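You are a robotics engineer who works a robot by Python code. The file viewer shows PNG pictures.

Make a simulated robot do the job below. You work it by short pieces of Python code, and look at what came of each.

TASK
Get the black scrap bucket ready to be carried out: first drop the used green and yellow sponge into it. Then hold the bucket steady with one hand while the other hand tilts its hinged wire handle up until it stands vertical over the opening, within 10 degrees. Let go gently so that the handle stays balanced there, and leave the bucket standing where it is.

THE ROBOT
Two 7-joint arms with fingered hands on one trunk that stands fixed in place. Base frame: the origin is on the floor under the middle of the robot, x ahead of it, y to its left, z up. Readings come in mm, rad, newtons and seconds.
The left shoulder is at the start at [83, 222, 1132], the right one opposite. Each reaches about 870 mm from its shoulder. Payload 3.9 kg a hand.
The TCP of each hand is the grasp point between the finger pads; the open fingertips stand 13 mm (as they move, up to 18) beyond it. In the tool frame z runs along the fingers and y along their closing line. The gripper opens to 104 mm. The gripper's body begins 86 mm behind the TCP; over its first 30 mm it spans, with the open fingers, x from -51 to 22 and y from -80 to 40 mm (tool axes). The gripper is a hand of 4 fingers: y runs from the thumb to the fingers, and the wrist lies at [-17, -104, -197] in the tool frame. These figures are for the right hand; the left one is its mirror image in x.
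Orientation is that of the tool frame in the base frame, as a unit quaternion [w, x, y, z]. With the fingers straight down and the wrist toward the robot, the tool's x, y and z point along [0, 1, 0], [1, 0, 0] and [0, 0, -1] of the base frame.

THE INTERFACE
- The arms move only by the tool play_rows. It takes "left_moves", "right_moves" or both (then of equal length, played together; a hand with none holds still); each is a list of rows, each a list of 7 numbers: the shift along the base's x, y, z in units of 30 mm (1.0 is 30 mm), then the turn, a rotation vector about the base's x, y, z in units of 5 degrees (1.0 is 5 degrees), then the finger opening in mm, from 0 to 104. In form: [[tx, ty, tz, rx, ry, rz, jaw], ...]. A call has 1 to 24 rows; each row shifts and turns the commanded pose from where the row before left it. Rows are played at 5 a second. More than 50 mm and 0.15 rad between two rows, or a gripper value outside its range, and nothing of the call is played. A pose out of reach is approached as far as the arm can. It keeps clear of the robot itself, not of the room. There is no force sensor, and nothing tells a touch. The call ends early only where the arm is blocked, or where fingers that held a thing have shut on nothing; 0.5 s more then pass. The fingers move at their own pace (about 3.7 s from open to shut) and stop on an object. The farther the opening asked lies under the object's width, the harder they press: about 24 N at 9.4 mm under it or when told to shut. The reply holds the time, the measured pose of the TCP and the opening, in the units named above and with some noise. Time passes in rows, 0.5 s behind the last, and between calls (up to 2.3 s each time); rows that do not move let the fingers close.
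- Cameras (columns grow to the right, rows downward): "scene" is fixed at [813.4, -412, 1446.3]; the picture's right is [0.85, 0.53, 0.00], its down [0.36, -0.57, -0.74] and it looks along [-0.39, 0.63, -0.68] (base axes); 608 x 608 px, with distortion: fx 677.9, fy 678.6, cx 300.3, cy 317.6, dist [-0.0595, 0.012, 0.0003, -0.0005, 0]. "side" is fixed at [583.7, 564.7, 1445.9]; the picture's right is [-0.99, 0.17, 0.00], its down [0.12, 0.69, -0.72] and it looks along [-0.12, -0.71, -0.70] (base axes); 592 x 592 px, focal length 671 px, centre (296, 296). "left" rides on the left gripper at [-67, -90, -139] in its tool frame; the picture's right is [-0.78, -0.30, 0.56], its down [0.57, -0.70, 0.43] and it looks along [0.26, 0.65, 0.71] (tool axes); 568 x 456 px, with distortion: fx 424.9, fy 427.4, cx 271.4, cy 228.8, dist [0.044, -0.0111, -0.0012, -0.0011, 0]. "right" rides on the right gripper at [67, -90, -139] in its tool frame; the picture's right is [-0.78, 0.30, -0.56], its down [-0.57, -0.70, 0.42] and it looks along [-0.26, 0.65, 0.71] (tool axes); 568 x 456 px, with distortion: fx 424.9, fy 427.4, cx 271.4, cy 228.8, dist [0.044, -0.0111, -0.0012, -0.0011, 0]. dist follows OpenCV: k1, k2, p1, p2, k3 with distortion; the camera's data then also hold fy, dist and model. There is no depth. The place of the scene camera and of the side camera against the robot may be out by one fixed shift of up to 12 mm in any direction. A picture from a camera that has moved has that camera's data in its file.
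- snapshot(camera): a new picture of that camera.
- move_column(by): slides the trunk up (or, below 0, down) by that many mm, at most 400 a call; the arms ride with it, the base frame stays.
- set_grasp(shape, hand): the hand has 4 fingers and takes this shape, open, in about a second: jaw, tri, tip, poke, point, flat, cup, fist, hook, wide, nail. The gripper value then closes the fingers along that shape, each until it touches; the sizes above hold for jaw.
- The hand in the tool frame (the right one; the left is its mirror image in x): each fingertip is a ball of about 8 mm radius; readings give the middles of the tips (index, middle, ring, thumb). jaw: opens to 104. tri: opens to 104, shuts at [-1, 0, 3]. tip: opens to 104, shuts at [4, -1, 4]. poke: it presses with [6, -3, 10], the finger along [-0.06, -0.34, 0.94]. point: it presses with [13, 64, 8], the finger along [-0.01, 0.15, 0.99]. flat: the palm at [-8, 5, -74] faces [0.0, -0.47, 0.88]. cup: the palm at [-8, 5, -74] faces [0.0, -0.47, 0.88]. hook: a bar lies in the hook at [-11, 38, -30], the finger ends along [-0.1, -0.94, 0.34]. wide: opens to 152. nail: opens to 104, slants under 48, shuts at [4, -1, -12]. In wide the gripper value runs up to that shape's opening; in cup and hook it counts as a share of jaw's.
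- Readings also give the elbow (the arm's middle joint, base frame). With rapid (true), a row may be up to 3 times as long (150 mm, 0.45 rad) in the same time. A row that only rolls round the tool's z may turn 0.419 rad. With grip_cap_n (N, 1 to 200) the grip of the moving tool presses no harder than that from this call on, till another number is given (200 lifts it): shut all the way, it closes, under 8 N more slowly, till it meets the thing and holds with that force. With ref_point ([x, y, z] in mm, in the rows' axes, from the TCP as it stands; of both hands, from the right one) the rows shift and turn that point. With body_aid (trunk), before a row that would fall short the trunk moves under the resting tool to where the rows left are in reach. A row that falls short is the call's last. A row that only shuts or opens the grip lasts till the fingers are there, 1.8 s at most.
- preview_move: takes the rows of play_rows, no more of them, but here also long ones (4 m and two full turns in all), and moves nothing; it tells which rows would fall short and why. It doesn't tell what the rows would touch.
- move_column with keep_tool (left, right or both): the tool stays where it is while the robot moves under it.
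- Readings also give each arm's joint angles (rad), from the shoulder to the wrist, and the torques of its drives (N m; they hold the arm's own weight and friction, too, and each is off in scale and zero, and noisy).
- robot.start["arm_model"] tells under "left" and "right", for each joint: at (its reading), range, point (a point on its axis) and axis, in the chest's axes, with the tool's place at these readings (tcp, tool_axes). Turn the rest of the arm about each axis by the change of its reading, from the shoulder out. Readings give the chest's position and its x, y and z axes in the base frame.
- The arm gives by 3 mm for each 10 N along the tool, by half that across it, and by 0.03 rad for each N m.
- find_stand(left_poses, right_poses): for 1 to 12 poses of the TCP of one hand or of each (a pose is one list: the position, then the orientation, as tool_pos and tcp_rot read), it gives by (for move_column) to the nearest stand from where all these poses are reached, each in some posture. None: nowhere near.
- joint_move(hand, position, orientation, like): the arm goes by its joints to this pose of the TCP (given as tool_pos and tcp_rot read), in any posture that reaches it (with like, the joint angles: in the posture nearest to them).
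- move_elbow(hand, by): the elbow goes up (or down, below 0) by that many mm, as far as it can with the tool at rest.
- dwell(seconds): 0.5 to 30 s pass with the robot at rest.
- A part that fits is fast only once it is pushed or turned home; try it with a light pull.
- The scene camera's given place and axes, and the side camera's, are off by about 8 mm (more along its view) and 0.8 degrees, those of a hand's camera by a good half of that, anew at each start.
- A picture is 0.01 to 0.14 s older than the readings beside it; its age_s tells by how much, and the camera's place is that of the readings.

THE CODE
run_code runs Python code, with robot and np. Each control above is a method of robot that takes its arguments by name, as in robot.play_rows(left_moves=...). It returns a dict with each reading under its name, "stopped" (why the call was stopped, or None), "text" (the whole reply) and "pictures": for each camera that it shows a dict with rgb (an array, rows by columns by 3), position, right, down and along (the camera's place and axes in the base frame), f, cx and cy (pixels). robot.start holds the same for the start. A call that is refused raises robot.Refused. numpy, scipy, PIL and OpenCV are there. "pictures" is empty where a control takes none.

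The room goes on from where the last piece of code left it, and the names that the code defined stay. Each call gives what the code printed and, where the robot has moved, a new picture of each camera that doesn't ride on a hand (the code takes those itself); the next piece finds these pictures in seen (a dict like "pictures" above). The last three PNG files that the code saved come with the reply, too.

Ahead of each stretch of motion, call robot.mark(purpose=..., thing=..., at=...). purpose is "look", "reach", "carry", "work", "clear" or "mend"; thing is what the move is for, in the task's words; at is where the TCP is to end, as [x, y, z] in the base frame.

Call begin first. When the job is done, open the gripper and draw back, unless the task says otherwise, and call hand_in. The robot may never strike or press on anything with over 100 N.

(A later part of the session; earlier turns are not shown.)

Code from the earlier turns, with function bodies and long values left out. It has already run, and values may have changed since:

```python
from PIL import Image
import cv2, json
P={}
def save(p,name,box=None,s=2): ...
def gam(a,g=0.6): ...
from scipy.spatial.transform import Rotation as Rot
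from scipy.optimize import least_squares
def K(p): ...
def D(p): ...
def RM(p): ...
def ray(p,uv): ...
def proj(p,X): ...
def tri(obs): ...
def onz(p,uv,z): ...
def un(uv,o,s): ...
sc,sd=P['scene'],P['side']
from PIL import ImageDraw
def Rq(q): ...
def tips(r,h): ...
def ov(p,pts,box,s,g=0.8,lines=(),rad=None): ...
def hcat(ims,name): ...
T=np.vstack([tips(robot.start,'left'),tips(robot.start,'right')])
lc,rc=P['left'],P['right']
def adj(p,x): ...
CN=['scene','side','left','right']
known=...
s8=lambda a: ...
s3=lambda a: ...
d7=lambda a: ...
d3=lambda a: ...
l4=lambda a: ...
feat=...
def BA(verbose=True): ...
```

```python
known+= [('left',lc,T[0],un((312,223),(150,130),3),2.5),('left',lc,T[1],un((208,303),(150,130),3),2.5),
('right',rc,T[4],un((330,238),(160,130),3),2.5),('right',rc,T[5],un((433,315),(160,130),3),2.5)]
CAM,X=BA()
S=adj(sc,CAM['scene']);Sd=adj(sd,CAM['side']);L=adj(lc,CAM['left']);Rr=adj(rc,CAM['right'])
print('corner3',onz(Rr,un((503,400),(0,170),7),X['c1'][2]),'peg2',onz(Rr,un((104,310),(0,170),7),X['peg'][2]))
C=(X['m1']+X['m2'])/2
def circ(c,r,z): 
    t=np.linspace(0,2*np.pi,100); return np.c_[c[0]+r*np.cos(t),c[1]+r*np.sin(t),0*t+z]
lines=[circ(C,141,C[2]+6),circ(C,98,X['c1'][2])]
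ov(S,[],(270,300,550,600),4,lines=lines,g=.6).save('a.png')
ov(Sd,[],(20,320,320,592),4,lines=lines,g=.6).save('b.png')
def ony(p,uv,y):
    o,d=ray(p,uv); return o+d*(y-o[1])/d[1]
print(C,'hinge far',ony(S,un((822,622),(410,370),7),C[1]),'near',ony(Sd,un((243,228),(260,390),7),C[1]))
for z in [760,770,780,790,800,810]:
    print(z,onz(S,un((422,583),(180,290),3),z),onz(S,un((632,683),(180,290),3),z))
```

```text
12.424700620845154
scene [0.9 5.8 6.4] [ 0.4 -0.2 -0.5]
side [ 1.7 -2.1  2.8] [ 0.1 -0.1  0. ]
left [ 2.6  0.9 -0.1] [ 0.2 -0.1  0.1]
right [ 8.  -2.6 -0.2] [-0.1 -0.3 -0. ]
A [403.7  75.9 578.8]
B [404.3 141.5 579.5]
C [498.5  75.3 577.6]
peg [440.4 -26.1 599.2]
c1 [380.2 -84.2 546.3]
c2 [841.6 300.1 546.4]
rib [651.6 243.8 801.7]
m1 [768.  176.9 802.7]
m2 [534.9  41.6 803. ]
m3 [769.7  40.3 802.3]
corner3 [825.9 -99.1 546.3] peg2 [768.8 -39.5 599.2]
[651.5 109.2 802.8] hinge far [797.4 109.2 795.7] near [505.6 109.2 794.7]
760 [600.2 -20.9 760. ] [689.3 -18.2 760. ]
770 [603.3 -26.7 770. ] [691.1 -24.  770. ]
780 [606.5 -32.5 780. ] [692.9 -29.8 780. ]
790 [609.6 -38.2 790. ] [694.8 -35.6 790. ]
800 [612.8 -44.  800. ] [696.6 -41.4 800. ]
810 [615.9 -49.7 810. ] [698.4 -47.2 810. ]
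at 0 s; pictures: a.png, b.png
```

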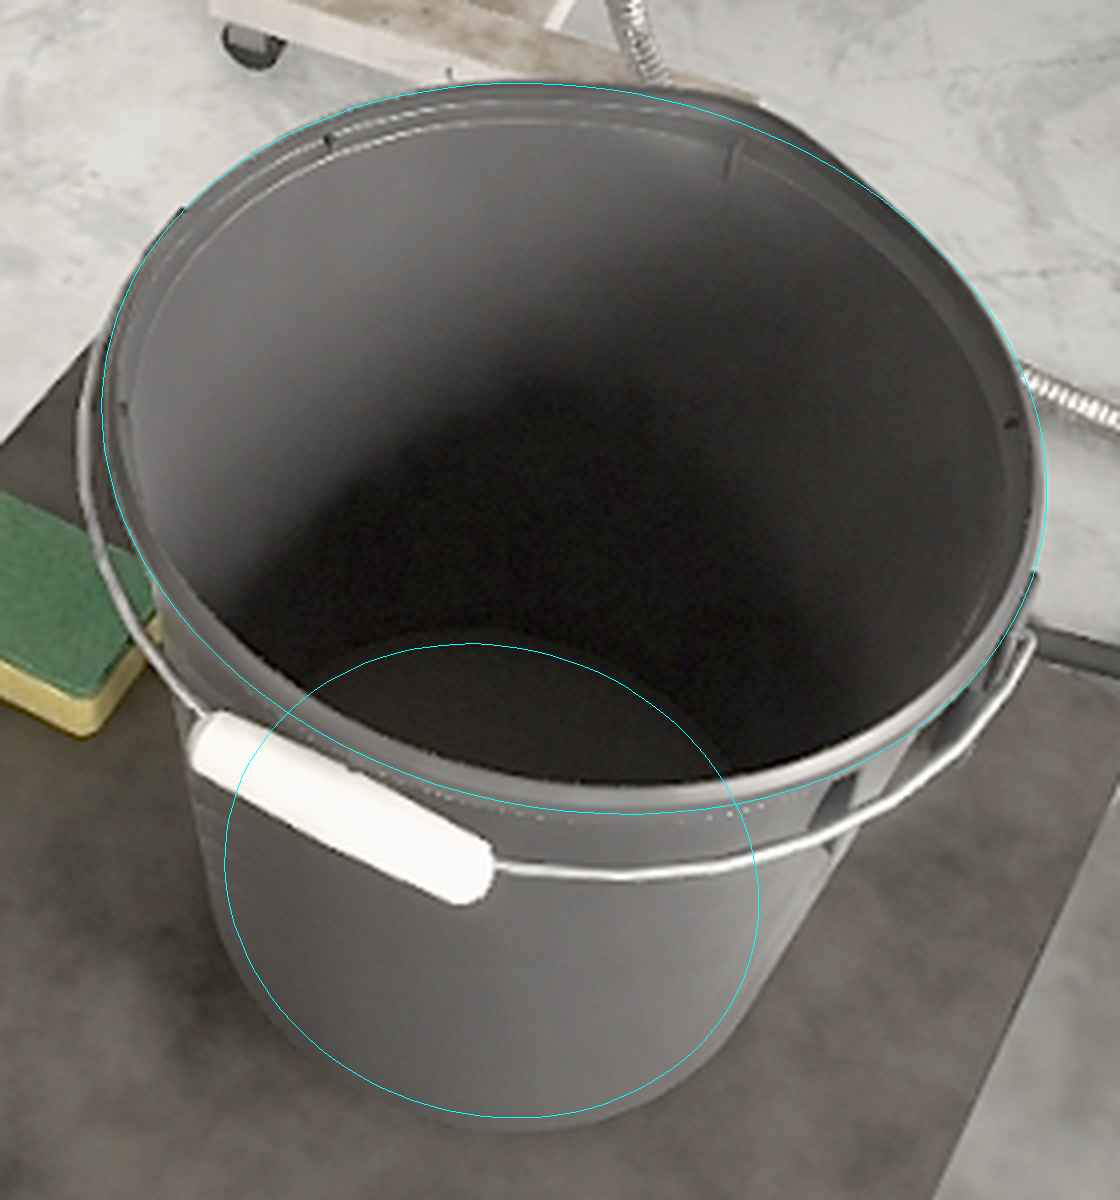

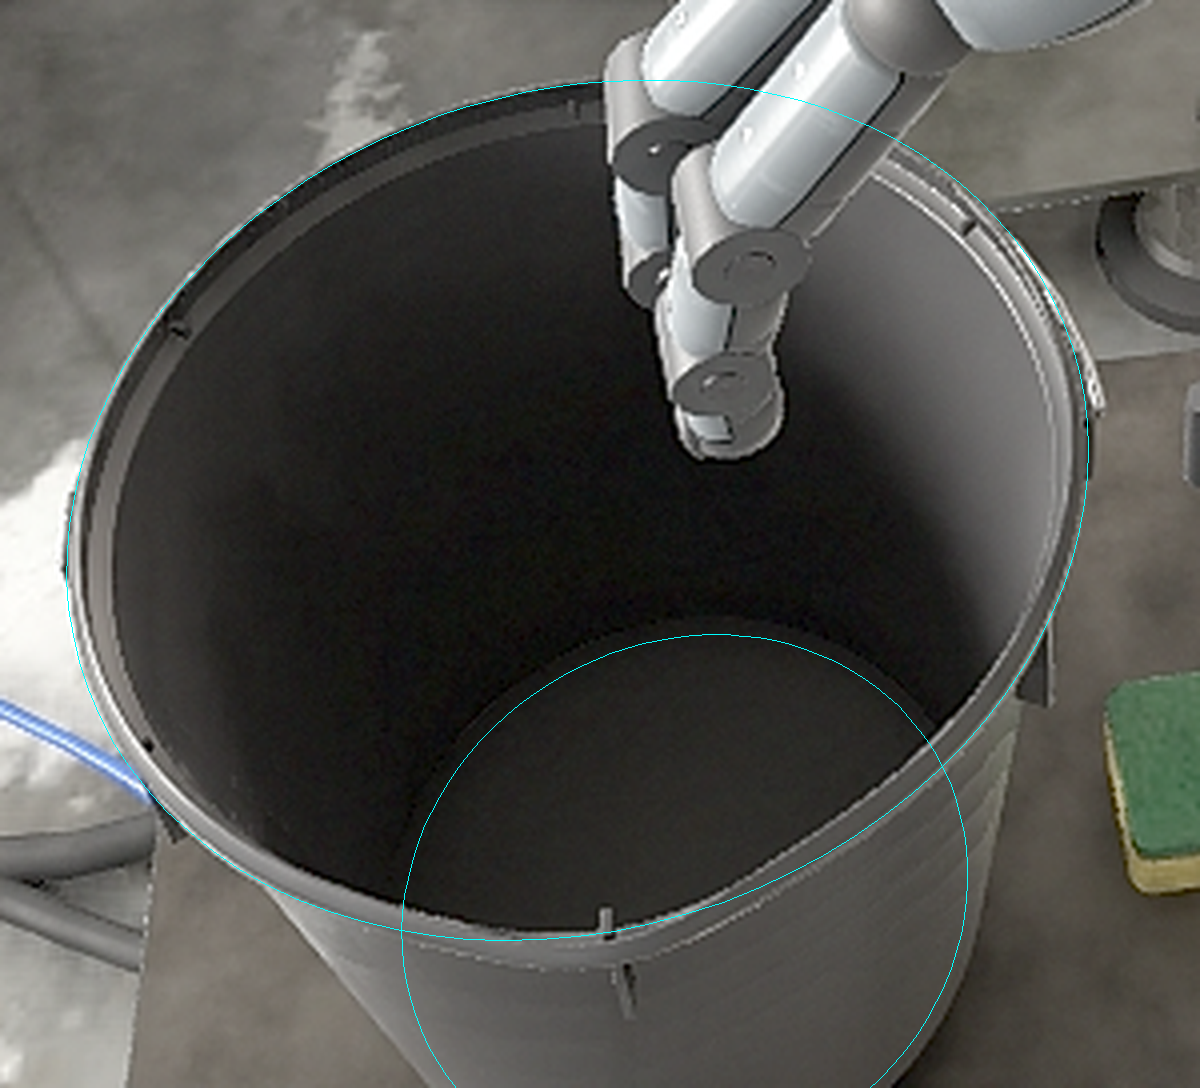

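```python
near=[(95,350),(85,400),(84,470),(95,540),(125,610),(160,665),(200,712)]
far=[(497,866),(560,873),(630,877),(730,868),(820,840),(890,808),(965,755),(1010,695),(1035,645)]
H=np.array([651.5,109.2,795.])
def onplane(p,uv,th):
    e=np.array([0,-np.cos(th),np.sin(th)]); n=np.cross([1,0,0],e)
    o,d=ray(p,uv); Xp=o+d*((H-o)@n)/(d@n); return np.array([Xp[0]-H[0],(Xp-H)@e])
for th in [-6,-3,0,3,6]:
    print(th)
    for w in (near,far[::-1]):
        a=np.array([onplane(S,un(u,(270,300),4),np.radians(th)) for u in w])
        print('  ',[(int(np.degrees(np.arctan2(y,abs(x)))),round(float(np.hypot(x,y)),1)) for x,y in a])
save(sc['rgb'],'a.png',(300,460,410,540),10)
save(sc['rgb'],'b.png',(0,110,250,560),2.5)
save(sd['rgb'],'c.png',(150,0,592,450),2.5)
```

```text
-6
   [(16, 148.5), (23, 147.9), (34, 147.0), (43, 146.8), (54, 145.7), (62, 145.1), (69, 144.8)]
   [(0, 148.3), (7, 148.8), (17, 149.5), (27, 147.8), (36, 146.3), (47, 145.8), (57, 144.4), (65, 143.5), (72, 143.9)]
-3
   [(17, 148.0), (24, 147.4), (35, 146.9), (45, 147.4), (55, 147.0), (63, 147.1), (71, 147.3)]
   [(0, 148.3), (8, 148.9), (17, 150.0), (28, 148.9), (37, 148.1), (47, 148.4), (58, 147.6), (65, 147.1), (72, 147.6)]
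0
   [(17, 147.5), (25, 147.0), (36, 147.0), (46, 148.2), (57, 148.8), (65, 149.6), (72, 150.5)]
   [(0, 148.3), (8, 149.1), (18, 150.6), (29, 150.3), (38, 150.2), (48, 151.3), (58, 151.4), (65, 151.1), (72, 151.9)]
3
   [(18, 146.9), (27, 146.7), (38, 147.4), (48, 149.5), (58, 151.1), (66, 152.8), (73, 154.3)]
   [(0, 148.3), (8, 149.3), (19, 151.3), (30, 151.9), (39, 152.7), (49, 154.8), (59, 155.6), (66, 155.8), (72, 156.9)]
6
   [(19, 146.5), (28, 146.6), (39, 148.0), (50, 151.3), (60, 154.1), (68, 156.6), (75, 158.9)]
   [(0, 148.3), (9, 149.5), (19, 152.1), (31, 153.8), (40, 155.6), (50, 158.8), (59, 160.6), (66, 161.3), (72, 162.6)]
at 0 s; pictures: a.png, b.png, c.png
```

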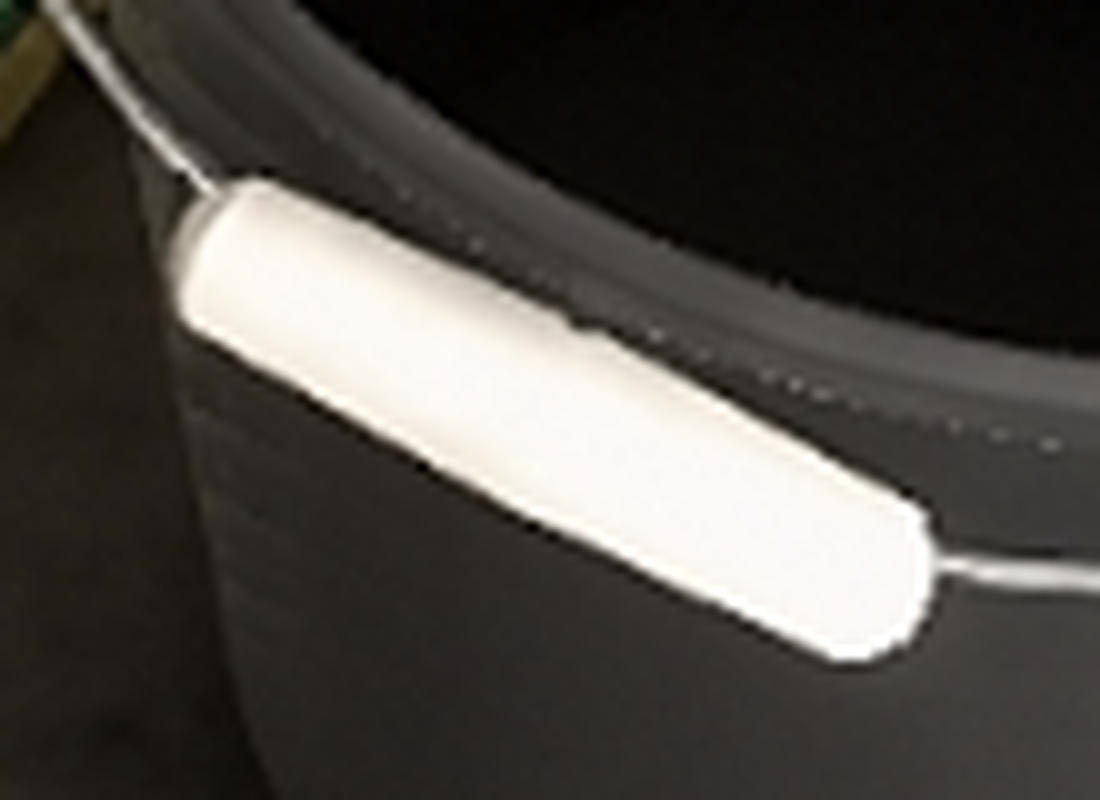

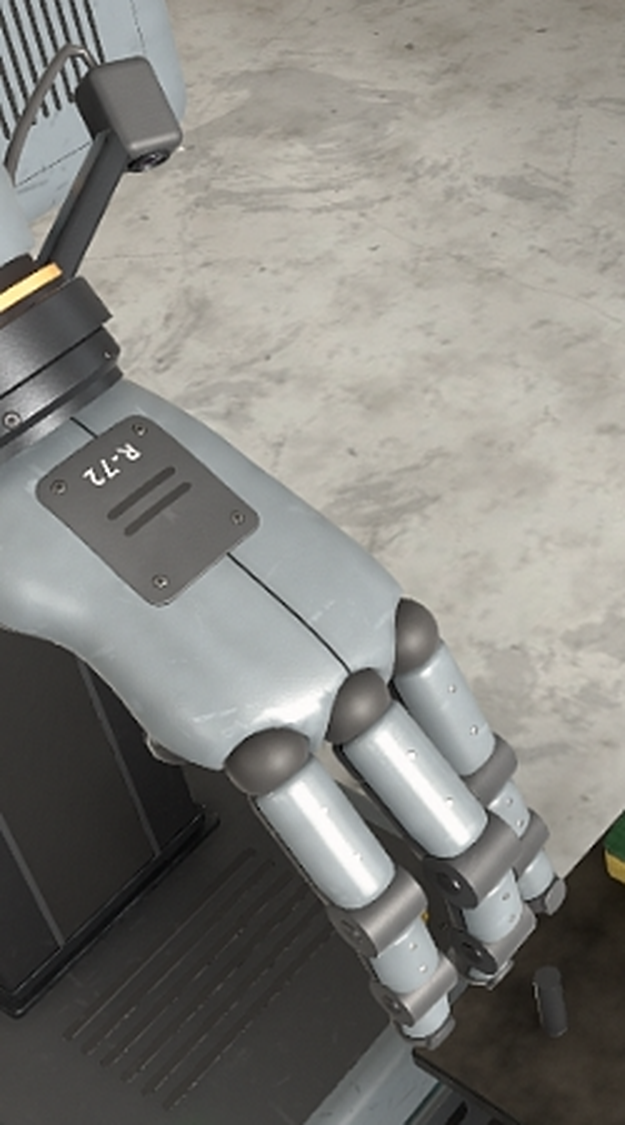

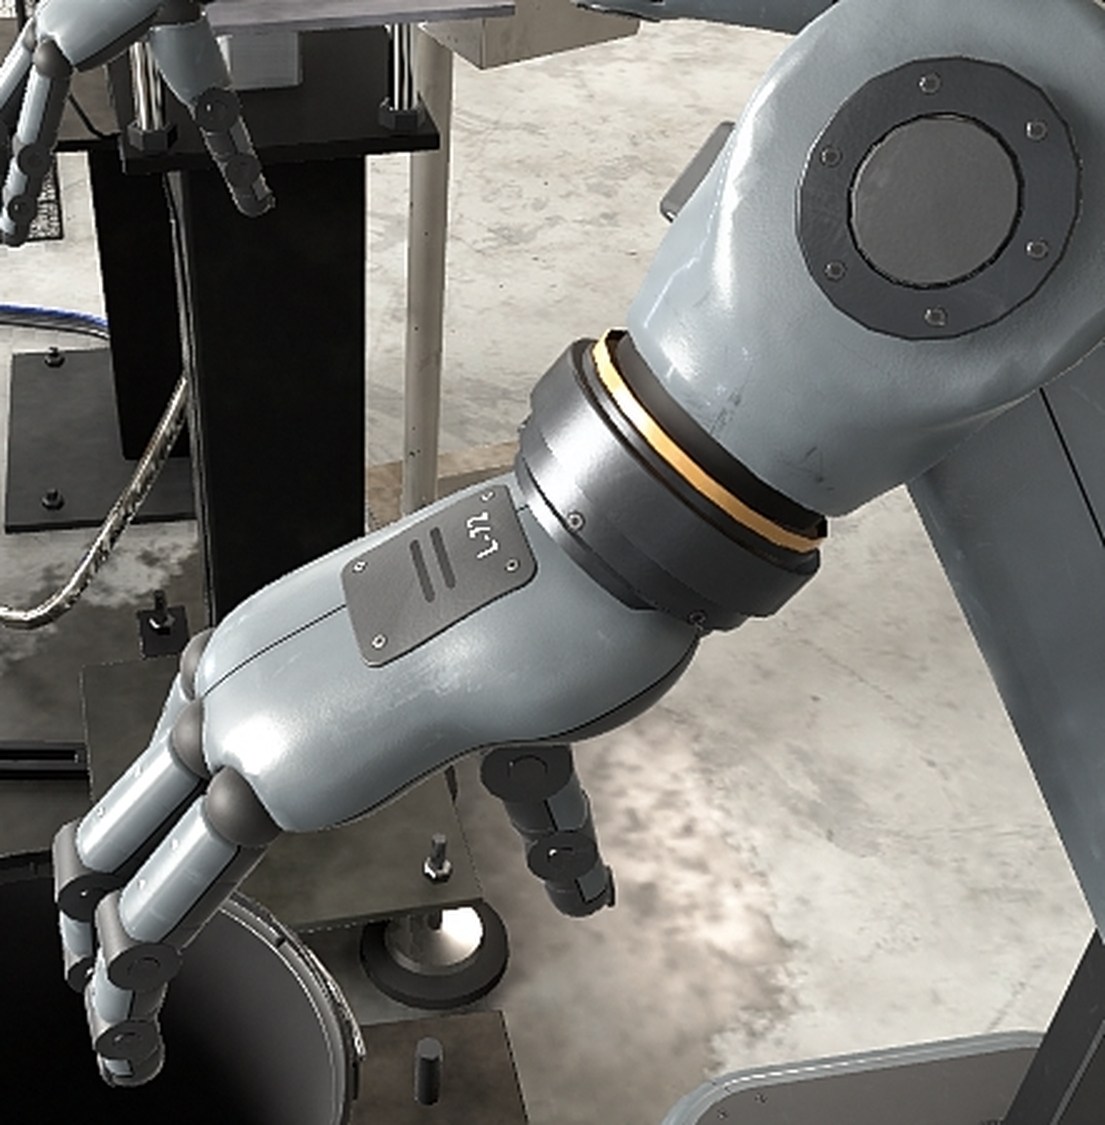

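```python
def Rax(y,z):
    y=np.array(y,float);z=np.array(z,float);z/=np.linalg.norm(z);y-=z*(y@z);y/=np.linalg.norm(y)
    return Rot.from_matrix(np.c_[np.cross(y,z),y,z])
def Q(R): q=R.as_quat(); return [float(q[3]),float(q[0]),float(q[1]),float(q[2])]
def pose(p,R): return [float(v) for v in p]+Q(R)
def rot(ax,d): return Rot.from_euler(ax,d,degrees=True)
Rsp=rot('y',-10)*Rax([0,-1,0],[0,0,-1]); print(Rsp.apply([17,-104,-197]))
a=np.radians(120); er=np.array([np.cos(a),np.sin(a),0]); Rrim=Rax(-er,[0,0,-1]); prim=np.r_[C[:2],790]+133*er
def hp(th,rho=146,x=622): t=np.radians(th); return np.array([x,H[1]-rho*np.cos(t),H[2]+rho*np.sin(t)])
def hR(al): return rot('x',-al)*Rax([0,0,1],[0,1,0])
LP=[pose([444,108.4,566],Rsp),pose([435,120,870],Rsp),pose([640,115,850],Rrim),pose(prim,Rrim)]
RP=[pose(hp(-3),hR(15)),pose(hp(45),hR(45)),pose(hp(90),hR(90)),pose(hp(90,200),hR(90))]
print(robot.find_stand(left_poses=LP)['text'])
for p in RP: print(robot.find_stand(right_poses=[p])['text'])
print(robot.find_stand(left_poses=LP,right_poses=RP)['text'])
AM=robot.start['arm_model']
def FK(h,q,chest):
    m=AM[h]; pts=np.array(m['point']+[m['tcp']],float); ax=np.array(m['axis'],float); R=Rot.from_matrix(np.array(m['tool_axes']).T)
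    for i in range(7):
        r=Rot.from_rotvec(ax[i]/np.linalg.norm(ax[i])*(q[i]-m['at'][i]))
        pts[i+1:]=pts[i]+r.apply(pts[i+1:]-pts[i]); 
        if i<6: ax[i+1:]=r.apply(ax[i+1:])
        R=r*R
    return pts+chest,R
def IK(h,p,R,chest,q0):
    rg=np.array(AM[h]['range']); q0=np.clip(q0,rg[:,0]+.02,rg[:,1]-.02)
    def f(q):
        pts,Rr_=FK(h,q,chest); return np.r_[pts[-1]-p,200*(Rr_*R.inv()).as_rotvec(),1.0*(q-q0)]
    s=least_squares(f,q0,bounds=(rg[:,0],rg[:,1])); return s.x,np.linalg.norm(s.fun[:6])
for cz in [1128,1030,980,930]:
    print('chest',cz)
    for h,PP in (('left',LP),('right',RP)):
        q=np.array(AM[h]['at'])
        for p in PP:
            q,e=IK(h,np.array(p[:3]),Rq(p[3:]),np.array([1,0,cz]),q)
            print(h,np.round(q,2).tolist(),round(e,1),FK(h,q,np.array([1,0,cz]))[0][3])
```

```text
[-17.5 104.  197. ]
by: 0.0
by: -400.0
by: -100.0
by: 0.0
by: 0.0
by: None
chest 1128
left [0.14, 0.61, -0.74, 1.67, 1.05, -0.87, -1.15] 0.0 [135.9 369.6 885.1]
left [0.24, 0.91, -0.34, 2.38, 1.31, -1.35, -0.64] 0.0 [161.7 441.7 957.7]
left [0.72, 0.62, -0.5, 1.59, 1.14, -1.29, -0.38] 0.0 [287.2 352.1 970.7]
left [0.41, 0.79, -0.35, 1.72, 1.24, -1.25, -0.58] 0.0 [207.7 410.7 949.4]
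right [1.03, 0.24, -2.57, 0.36, 1.51, 1.75, 0.71] 25.4 [ 322.3 -237.5  965.8]
right [1.73, 0.57, -2.57, 1.26, 1.2, 1.27, 0.62] 0.0 [ 374.6 -267.7 1188.9]
right [2.07, 0.28, -2.57, 1.06, 0.55, 0.88, 1.5] 0.0 [ 354.9 -159.7 1260.9]
right [2.14, 0.31, -2.57, 1.05, 0.52, 0.96, 1.57] 0.0 [ 344.7 -161.4 1284.6]
chest 1030
left [0.13, 0.73, -0.66, 1.97, 1.04, -1.02, -0.95] 0.0 [132.4 401.2 808.2]
left [0.44, 0.96, -0.19, 2.41, 1.54, -1.49, -0.49] 0.0 [203.8 446.2 894. ]
left [0.86, 0.7, -0.47, 1.64, 1.26, -1.42, -0.28] 0.0 [310.1 362.4 916.7]
left [0.51, 0.88, -0.27, 1.83, 1.34, -1.39, -0.45] 0.0 [225.7 426.3 884.6]
right [0.95, 0.49, -1.45, 0.62, 0.44, 1.55, 0.9] 0.1 [ 325.6 -294.1  888.6]
right [1.3, 0.9, -1.53, 1.25, 0.14, 0.96, 1.24] 0.0 [ 336.9 -371.2 1021. ]
right [1.93, 0.47, -2.01, 0.86, -0.2, 1.07, 1.93] 0.0 [ 365.3 -208.  1149.9]
right [2.0, 0.45, -2.01, 0.77, -0.17, 1.18, 1.96] 0.0 [ 358.8 -198.3 1166.2]
chest 980
left [0.14, 0.77, -0.59, 2.09, 1.06, -1.12, -0.88] 0.0 [134.4 409.8 766. ]
left [0.56, 0.96, -0.13, 2.39, 1.65, -1.57, -0.42] 0.0 [228.8 441.9 862.4]
left [0.95, 0.72, -0.45, 1.64, 1.32, -1.48, -0.24] 0.0 [322.3 362.2 891.7]
left [0.58, 0.91, -0.23, 1.85, 1.4, -1.47, -0.4] 0.0 [238.6 429.1 852.4]
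right [0.94, 0.64, -1.32, 0.89, 0.35, 1.4, 0.95] 0.1 [ 320.1 -334.5  856.3]
right [1.33, 0.93, -1.44, 1.27, 0.07, 0.96, 1.37] 0.0 [ 335.1 -375.7  984.5]
right [1.95, 0.46, -1.92, 0.76, -0.27, 1.19, 1.99] 0.0 [ 362.5 -201.9 1107.1]
right [2.01, 0.4, -1.92, 0.59, -0.24, 1.33, 2.01] 0.0 [ 356.8 -182.6 1117.6]
chest 930
left [0.15, 0.78, -0.51, 2.2, 1.1, -1.22, -0.81] 0.0 [140.1 413.9 721.3]
left [0.69, 0.95, -0.08, 2.34, 1.75, -1.66, -0.35] 0.0 [255.1 433.7 833.4]
left [1.05, 0.74, -0.43, 1.6, 1.37, -1.55, -0.21] 0.0 [334.1 358.5 868.8]
left [0.67, 0.93, -0.2, 1.84, 1.45, -1.55, -0.35] 0.0 [253.6 429.  822. ]
right [0.96, 0.74, -1.25, 1.05, 0.33, 1.3, 1.0] 0.0 [ 317.  -358.3  824.7]
right [1.39, 0.96, -1.41, 1.27, 0.04, 0.98, 1.47] 0.0 [ 334.9 -376.1  954.8]
right [2.0, 0.41, -1.9, 0.6, -0.27, 1.32, 2.02] 0.0 [ 358.  -184.8 1065.4]
right [2.04, 0.24, -2.13, 0.23, -0.01, 1.55, 1.99] 0.1 [ 352.6 -138.8 1055.5]
at 0 s; pictures: scene, side
```

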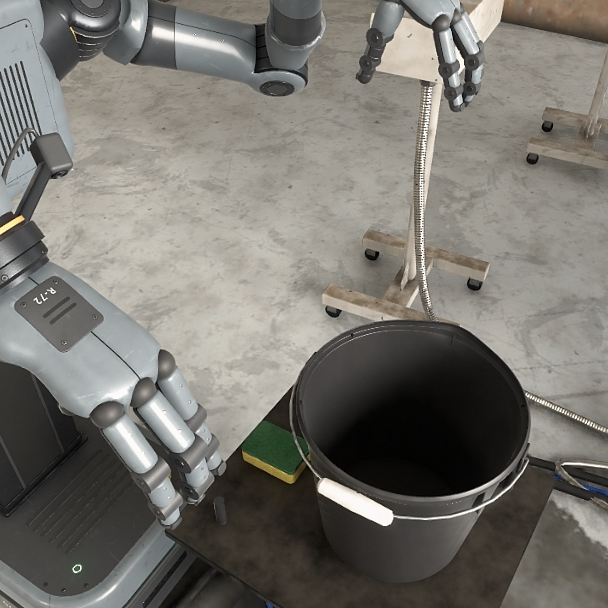

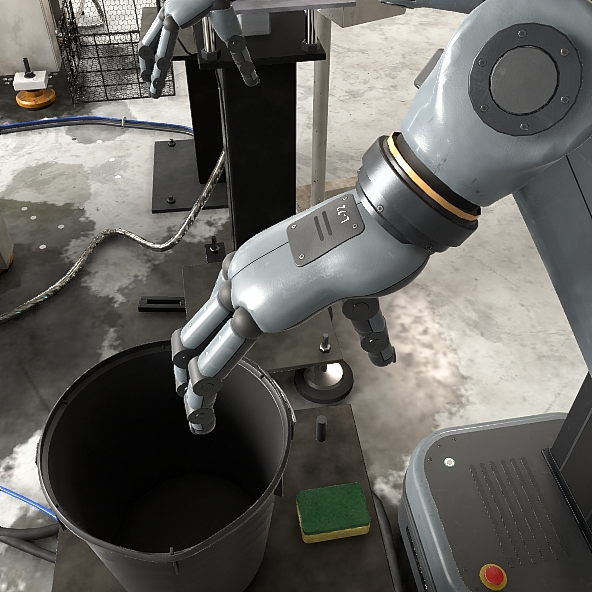

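```python
def hR(al,psi=20): return rot('x',-al)*rot('z',-psi)*Rax([0,0,1],[0,1,0])
for psi in [10,15,20,30]:
  for a0,a1 in [(10,90),(10,75),(20,80)]:
    RP=[pose(hp(-3,185),hR(a0,psi)),pose(hp(-3,150),hR(a0,psi)),pose(hp(45),hR(45-(90-a1)/2,psi)),pose(hp(90),hR(a1,psi)),pose(hp(90,190),hR(a1,psi))]
    print(psi,a0,a1,robot.find_stand(left_poses=LP,right_poses=RP)['text'],[robot.find_stand(right_poses=[p])['text'] for p in RP])
```

```text
10 10 90 by: None ['by: -400.0', 'by: -400.0', 'by: -100.0', 'by: 0.0', 'by: 0.0']
10 10 75 by: -200.0 ['by: -400.0', 'by: -400.0', 'by: -200.0', 'by: 0.0', 'by: 0.0']
10 20 80 by: -200.0 ['by: -400.0', 'by: -300.0', 'by: -200.0', 'by: 0.0', 'by: 0.0']
15 10 90 by: -200.0 ['by: -300.0', 'by: -300.0', 'by: -100.0', 'by: 0.0', 'by: 0.0']
15 10 75 by: -200.0 ['by: -300.0', 'by: -300.0', 'by: -100.0', 'by: 0.0', 'by: 0.0']
15 20 80 by: -200.0 ['by: -300.0', 'by: -300.0', 'by: -100.0', 'by: 0.0', 'by: 0.0']
20 10 90 by: -200.0 ['by: -300.0', 'by: -300.0', 'by: 0.0', 'by: 0.0', 'by: 0.0']
20 10 75 by: -200.0 ['by: -300.0', 'by: -300.0', 'by: -100.0', 'by: 0.0', 'by: 0.0']
20 20 80 by: -200.0 ['by: -300.0', 'by: -200.0', 'by: -100.0', 'by: 0.0', 'by: 0.0']
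30 10 90 by: -100.0 ['by: -200.0', 'by: -200.0', 'by: 0.0', 'by: 0.0', 'by: 0.0']
30 10 75 by: -200.0 ['by: -200.0', 'by: -200.0', 'by: 0.0', 'by: 0.0', 'by: 0.0']
30 20 80 by: -100.0 ['by: -200.0', 'by: -200.0', 'by: 0.0', 'by: 0.0', 'by: 0.0']
at 0 s; pictures: scene, side
```

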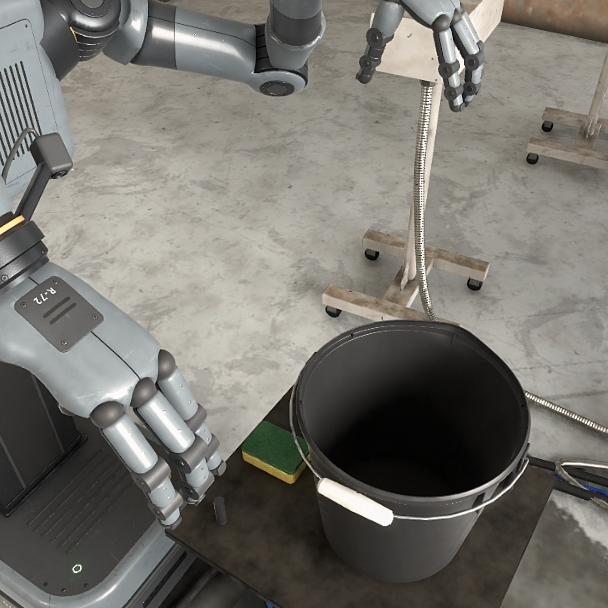

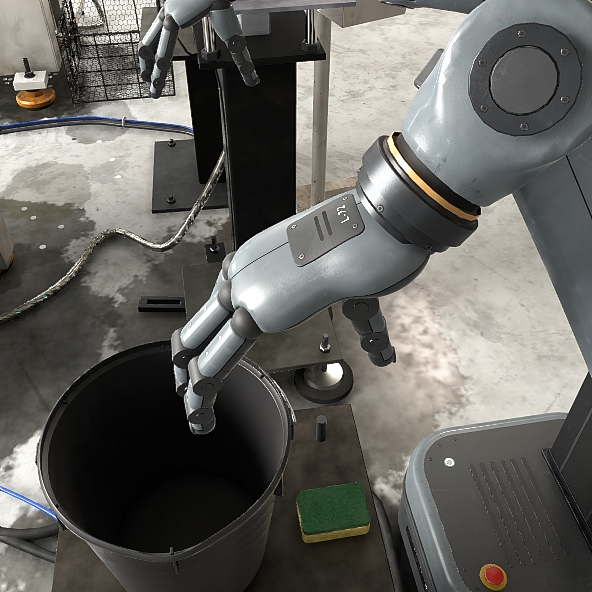

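```python
from scipy.interpolate import CubicSpline, PchipInterpolator
robot.mark(purpose='reach',thing='green and yellow sponge',at=[536,283,929])
r=robot.move_column(by=-180); print(r['text'])
def cur(h): return np.array(r[h+'_tool_pos']),Rq(r[h+'_tcp_rot'])
def path(wps,n,ease=True):
    # wps: list of (pos,R,jaw)
    Ps=np.array([w[0] for w in wps],float); R0=wps[0][1]
    V=np.array([(w[1]*R0.inv()).as_rotvec() for w in wps]); J=np.array([w[2] for w in wps],float)
    d=np.maximum(np.linalg.norm(np.diff(Ps,axis=0),axis=1),300*np.linalg.norm(np.diff(V,axis=0),axis=1))+1e-6
    s=np.r_[0,np.cumsum(d)]/d.sum()
    k=np.arange(n)+.5; w=np.minimum(1,np.minimum(k/2.5,(n-k)/3.5)) if ease else np.ones(n)
    u=np.r_[0,np.cumsum(w)]/w.sum()
    f=lambda Y:PchipInterpolator(s,Y)(u)
    return [(p,Rot.from_rotvec(v)*R0,float(j)) for p,v,j in zip(f(Ps),f(V),f(J))]
def rows(pp):
    return [list(map(float,np.r_[(b[0]-a[0])/30,np.degrees((b[1]*a[1].inv()).as_rotvec())/5,np.clip(b[2],0,104)])) for a,b in zip(pp[:-1],pp[1:])]
def spheres(h,p,R,j):
    o=j/2+8; s=[]
    for x in (12,-11,-35):
        s+=[(x,o,6,9),(x,o*.5+34,-28,11),(x,35,-70,14),(x,0,-90,20)]
    s+=[(0,-o,5,9),(0,-o*.5-15,-30,12),(0,-30,-65,20),(-17,-50,-125,40),(-17,-77,-161,42),(-17,-104,-197,52),(67,-95,-148,25)]
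    s=np.array(s,float)
    if h=='left': s[:,0]*=-1
    return p+R.apply(s[:,:3]),s[:,3]
def clear_b(h,p,R,j):
    c,rad=spheres(h,p,R,j); rr=np.hypot(c[:,0]-C[0],c[:,1]-C[1])
    prof=np.vstack([np.c_[np.linspace(103,134,60),np.linspace(546,800,60)],[[141,811],[136,811],[149,795],[143,775]]])
    d=np.min(np.hypot(rr[:,None]-prof[:,0],c[:,2][:,None]-prof[:,1]),axis=1)-rad
    return round(float(d.min())),int(d.argmin())
p0,R0=cur('left')
pg=np.array([444,108.4,566.]); zs=Rsp.apply([0,0,1])
pp=path([(p0,R0,104),(np.array([440,190,830]),rot('y',-6)*rot('z',-58)*R0,104),(pg-zs*160+[0,8,0],Rsp,104),(pg-zs*55,Rsp,104)],18)
print([clear_b('left',*w) for w in pp],clear_b('left',pg,Rsp,104))
rw=rows(pp); print(np.array(rw))
print(robot.preview_move(left_moves=rw)['text'])
```

```text
t: 2.8
left_tool_pos: [536.4, 282.1, 930.6]
left_tcp_rot: [0.001, 0.706, 0.708, 0.0]
left_grip_width: 103.8
left_shape: jaw
left_fingertips: [[-12.3, 58.9, 4.1], [10.8, 59.9, 4.0], [35.0, 60.3, -0.1], [0.0, -59.5, 0.8]]
left_joint angles: [0.702, 0.932, -0.003, 2.157, 0.974, -1.963, 0.67]
left_joint torques: [11.56, 7.02, 5.92, 3.0, -0.98, 0.64, 0.03]
left_elbow: [258.9, 433.7, 849.9]
right_tool_pos: [563.6, -225.1, 877.6]
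right_tcp_rot: [-0.001, 0.707, 0.707, 0.0]
right_grip_width: 103.5
right_shape: jaw
right_fingertips: [[11.1, 58.9, 3.5], [-10.9, 59.6, 4.1], [-34.3, 60.5, 0.3], [-0.1, -59.4, 2.0]]
right_joint angles: [0.787, 1.19, -0.4, 2.182, 1.061, -1.614, 0.927]
right_joint torques: [12.31, 5.27, 9.08, 0.95, -1.33, 0.52, -0.13]
right_elbow: [239.5, -464.5, 905.8]
trunk travel left (down, up): [-400.0, 540.0]
chest position: [0.5, 1.3, 948.6]
chest axes: [[1.0, 0.0, 0.0001], [0.0, 1.0, 0.0], [-0.0001, 0.0, 1.0]]
[(108, 0), (107, 0), (103, 0), (94, 0), (84, 0), (72, 0), (60, 0), (47, 8), (32, 8), (18, 8), (13, 8), (17, 8), (37, 9), (53, 10), (47, 11), (47, 11), (48, 15), (49, 15), (49, 15)] (51, 11)
[[ -0.1  -0.1  -0.    0.   -0.   -0.3 104. ]
 [ -0.3  -0.2  -0.1   0.   -0.1  -0.9 104. ]
 [ -0.5  -0.3  -0.3   0.   -0.2  -1.5 104. ]
 [ -0.5  -0.4  -0.4   0.1  -0.1  -1.5 104. ]
 [ -0.4  -0.4  -0.4   0.1  -0.1  -1.5 104. ]
 [ -0.4  -0.4  -0.5   0.1  -0.1  -1.5 104. ]
 [ -0.4  -0.4  -0.5   0.1  -0.1  -1.5 104. ]
 [ -0.3  -0.4  -0.5   0.1  -0.1  -1.5 104. ]
 [ -0.3  -0.5  -0.6   0.1  -0.1  -1.5 104. ]
 [ -0.2  -0.5  -0.6   0.2  -0.2  -1.6 104. ]
 [ -0.2  -0.7  -0.7   0.3  -0.2  -1.9 104. ]
 [ -0.2  -0.7  -0.8   0.3  -0.2  -1.7 104. ]
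 [ -0.1  -0.5  -0.9   0.2  -0.2  -1.1 104. ]
 [  0.   -0.2  -1.    0.   -0.   -0.2 104. ]
 [  0.2  -0.1  -1.2   0.    0.    0.  104. ]
 [  0.2  -0.1  -1.    0.    0.    0.  104. ]
 [  0.1  -0.   -0.6   0.    0.    0.  104. ]
 [  0.1  -0.   -0.2   0.    0.    0.  104. ]]
every row is in reach
left fingertips at the last pose, as now bent (base frame): [[422.0, 50.0, 614.0], [445.0, 49.0, 617.0], [468.0, 49.0, 625.0], [434.0, 169.0, 619.0]]
at 3 s; pictures: scene, side
```

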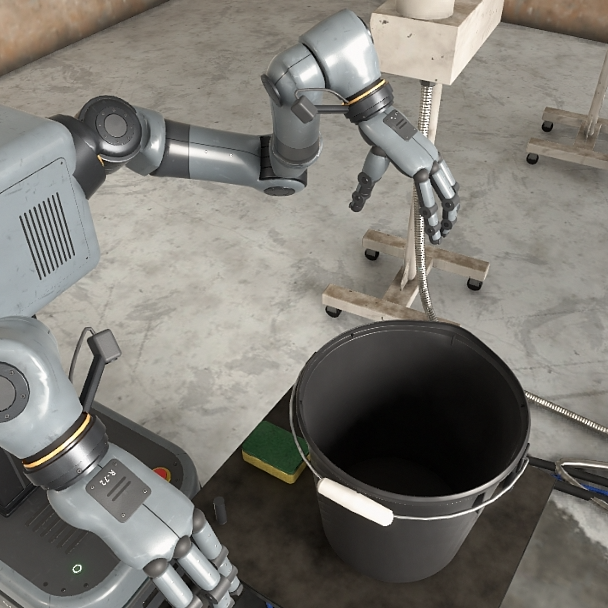

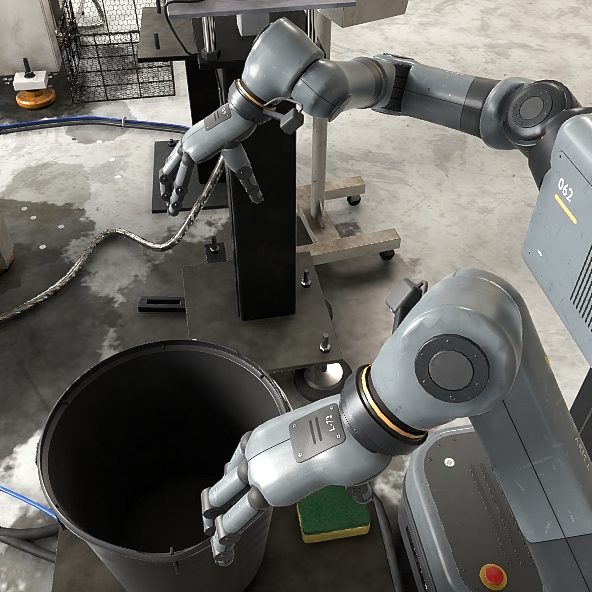

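```python
def snap(c):
    p=robot.snapshot(camera=c)['pictures'][c]; return p
def A_(c,p): return adj(p,CAM[c])
P2={c:snap(c) for c in CN}
T2=np.vstack([tips(r,'left'),tips(r,'right')])
hcat([ov(A_('scene',P2['scene']),T2,(335,160,475,255),6,rad=8),ov(A_('side',P2['side']),T2,(150,150,275,230),6,rad=8)],'a.png')
lines=[circ(C,141,809),np.array([X['B'],X['A'],X['C']])]
ov(A_('left',P2['left']),[X['rib'],X['m1'],X['m3'],X['c2']],(0,0,568,456),2,lines=[],g=.6).save('b.png')
pp=path([(p0,R0,104),(np.array([425,185,850]),rot('y',-7)*rot('z',-65)*R0,104),(pg-zs*170+[0,10,0],Rsp,104),(pg-zs*55,Rsp,104)],21)
print([clear_b('left',*w) for w in pp],clear_b('left',pg,Rsp,104))
rw=rows(pp); print(np.abs(np.array(rw)).max(0), np.linalg.norm(np.array(rw)[:,3:6],axis=1).max())
```

```text
[(108, 0), (108, 0), (108, 0), (105, 0), (102, 0), (97, 0), (91, 0), (85, 0), (78, 8), (68, 8), (57, 8), (48, 8), (39, 8), (33, 8), (35, 8), (50, 9), (54, 10), (46, 11), (48, 11), (49, 15), (49, 15), (49, 15)] (51, 11)
[  0.5   0.7   1.1   0.2   0.2   1.5 104. ] 1.5741837190648647
at 3 s; pictures: a.png, b.png
```

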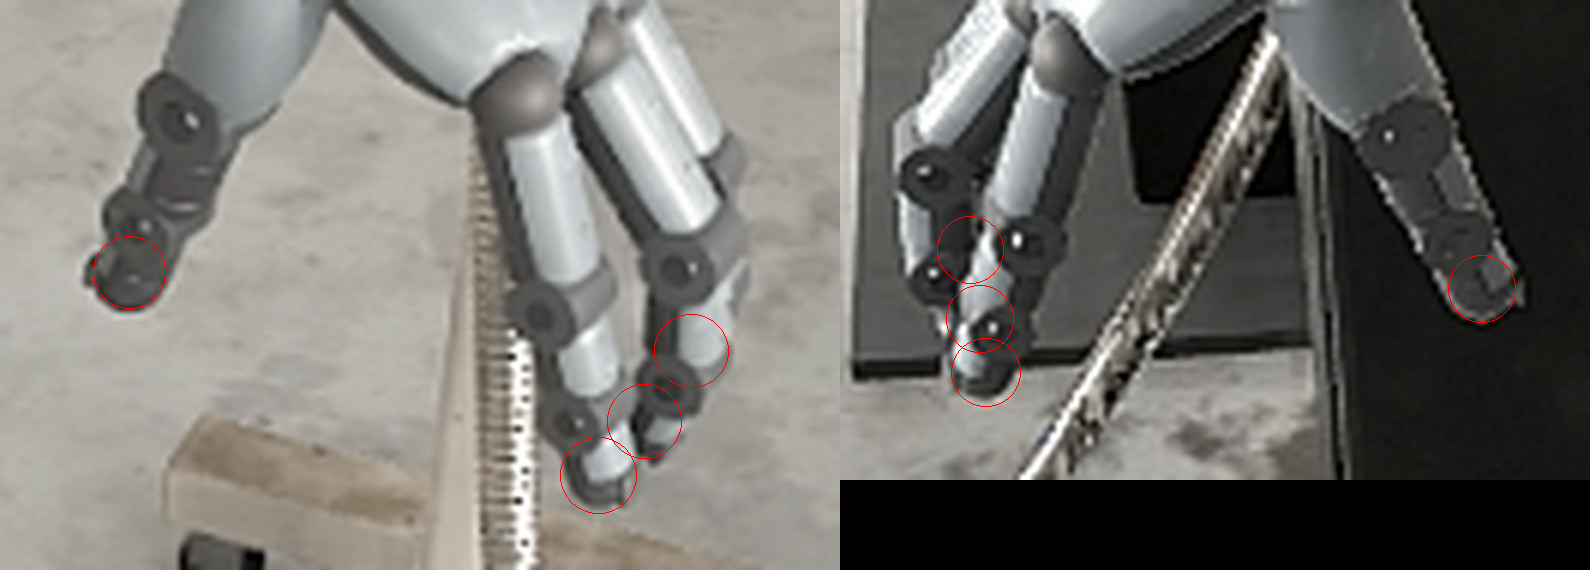

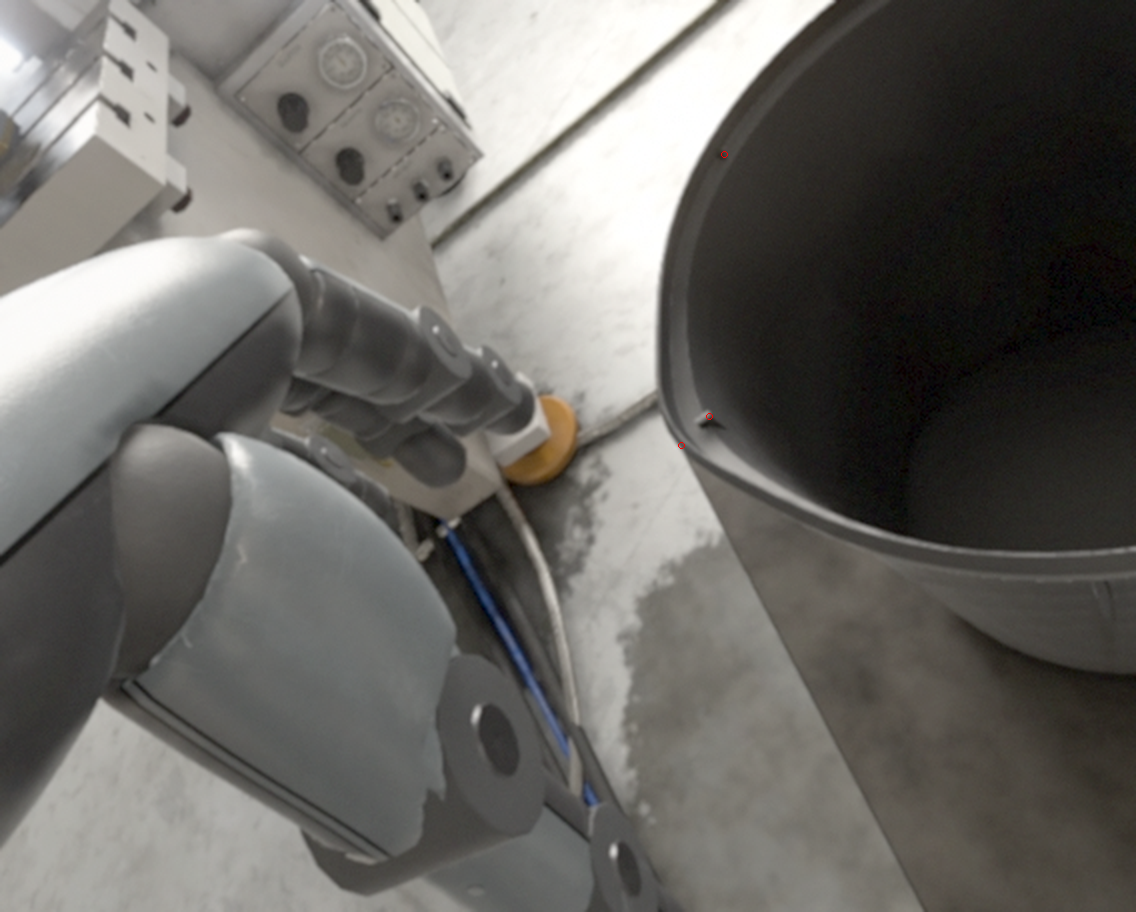

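```python
pg=np.array([444,108.4,569.])
pp=path([(p0,R0,104),(np.array([425,185,850]),rot('y',-7)*rot('z',-65)*R0,100),(pg-zs*170+[0,10,0],Rsp,96),(pg-zs*55,Rsp,96),(pg,Rsp,96)],23)
rw=rows(pp); print(min(clear_b('left',*w) for w in pp))
pv=robot.preview_move(left_moves=rw)['text']; print(pv)
def show(h):
    print(r['stopped'],r['t']); 
    for k in ['tool_pos','tcp_rot','grip_width','fingertips','joint angles','joint torques','elbow']: print(h,k,r[h+'_'+k])
    print('tips',tips(r,h).round(1).tolist(),'chest',r['chest position'])
if pv.startswith('every row'):
    robot.mark(purpose='reach',thing='green and yellow sponge',at=pg.tolist())
    r=robot.play_rows(left_moves=rw); show('left')
    p=snap('left'); ov(A_('left',p),[X['A'],X['B'],X['C']],(0,0,568,456),2).save('a.png')
```

```text
(33, 8)
every row is in reach
left fingertips at the last pose, as now bent (base frame): [[432.0, 50.0, 563.0], [455.0, 49.0, 566.0], [478.0, 49.0, 574.0], [444.0, 169.0, 568.0]]
None 7.9
left tool_pos [442.5, 109.2, 568.2]
left tcp_rot [0.0, 0.996, 0.001, 0.087]
left grip_width 93.2
left fingertips [[-11.9, 54.9, 4.2], [10.4, 56.0, 4.2], [33.6, 56.1, 0.5], [-0.3, -57.3, 2.0]]
left joint angles [0.145, 0.773, -0.531, 2.168, 1.082, -1.199, -0.827]
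left joint torques [8.14, 3.97, 6.06, 7.4, -0.44, 0.5, 0.11]
left elbow [134.7, 413.4, 737.1]
tips [[431.6, 54.3, 562.0], [453.6, 53.2, 565.9], [475.8, 53.2, 573.5], [442.4, 166.5, 566.2]] chest [-0.5, 0.8, 947.5]
at 8 s; pictures: scene, side, a.png
```

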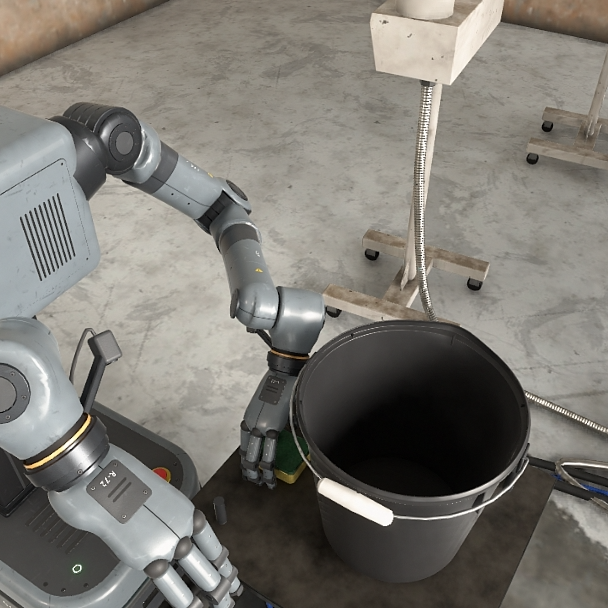

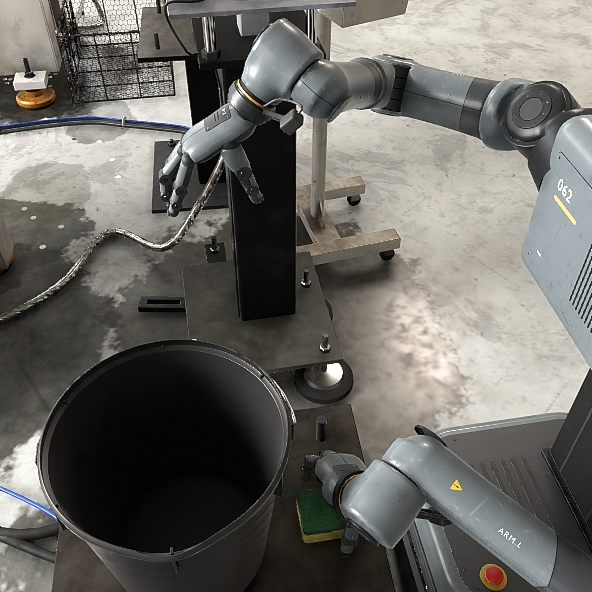

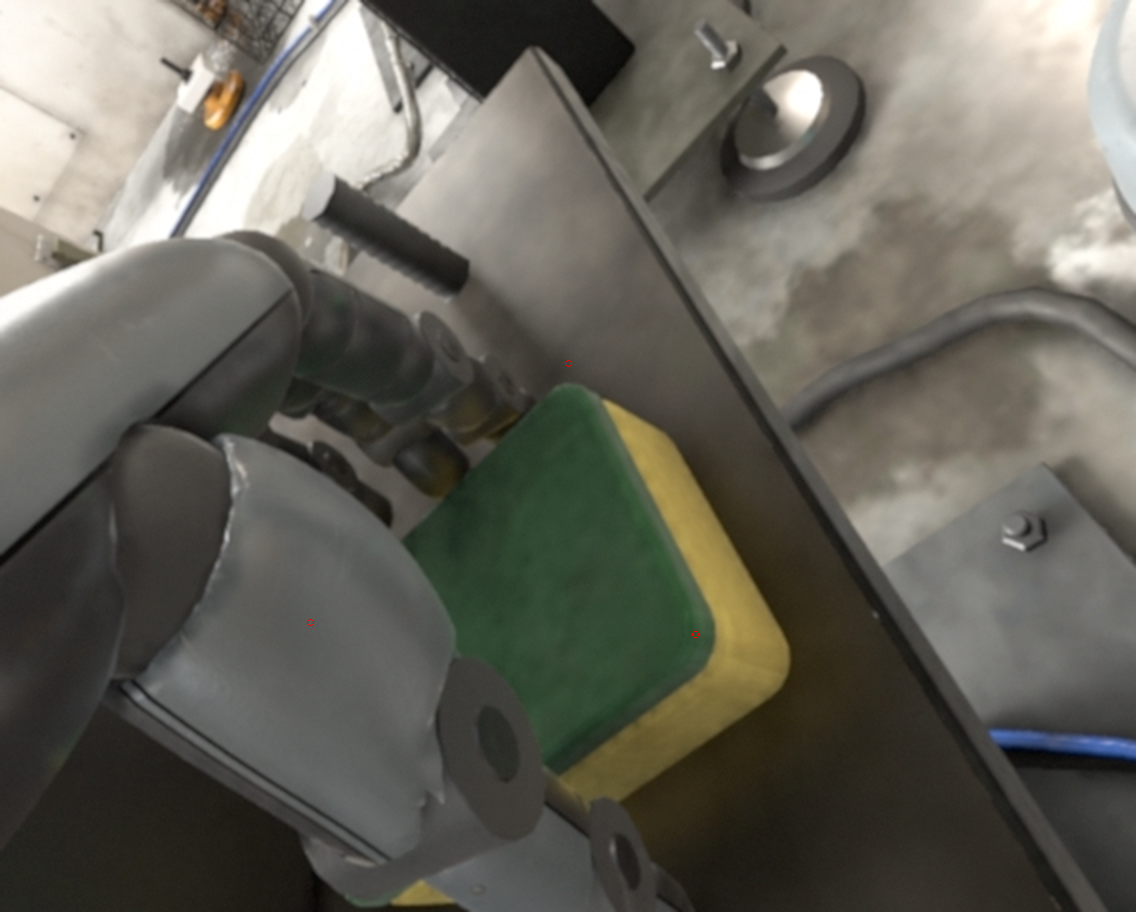

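```python
PL_sp=p
robot.mark(purpose='reach',thing='green and yellow sponge',at=pg.tolist())
r=robot.play_rows(left_moves=[[0,0,0,0,0,0,52]],grip_cap_n=10); show('left')
p=snap('left'); ov(A_('left',p),[X['A'],X['B'],X['C'],X['c1'],X['peg']],(0,0,568,456),2).save('a.png')
```

```text
None 9.6
left tool_pos [442.5, 109.2, 567.9]
left tcp_rot [0.0, 0.996, 0.001, 0.088]
left grip_width 47.4
left fingertips [[-9.6, 31.3, 3.3], [11.5, 32.0, 3.9], [31.9, 30.0, 0.8], [-1.0, -30.5, 2.0]]
left joint angles [0.143, 0.771, -0.531, 2.166, 1.082, -1.197, -0.827]
left joint torques [8.17, 4.31, 5.98, 7.13, -0.36, 0.53, 0.05]
left elbow [134.7, 413.4, 737.1]
tips [[433.7, 77.9, 563.0], [454.6, 77.2, 566.1], [474.1, 79.3, 572.7], [441.8, 139.7, 565.8]] chest [-0.6, 0.8, 947.5]
at 10 s; pictures: scene, side, a.png
```

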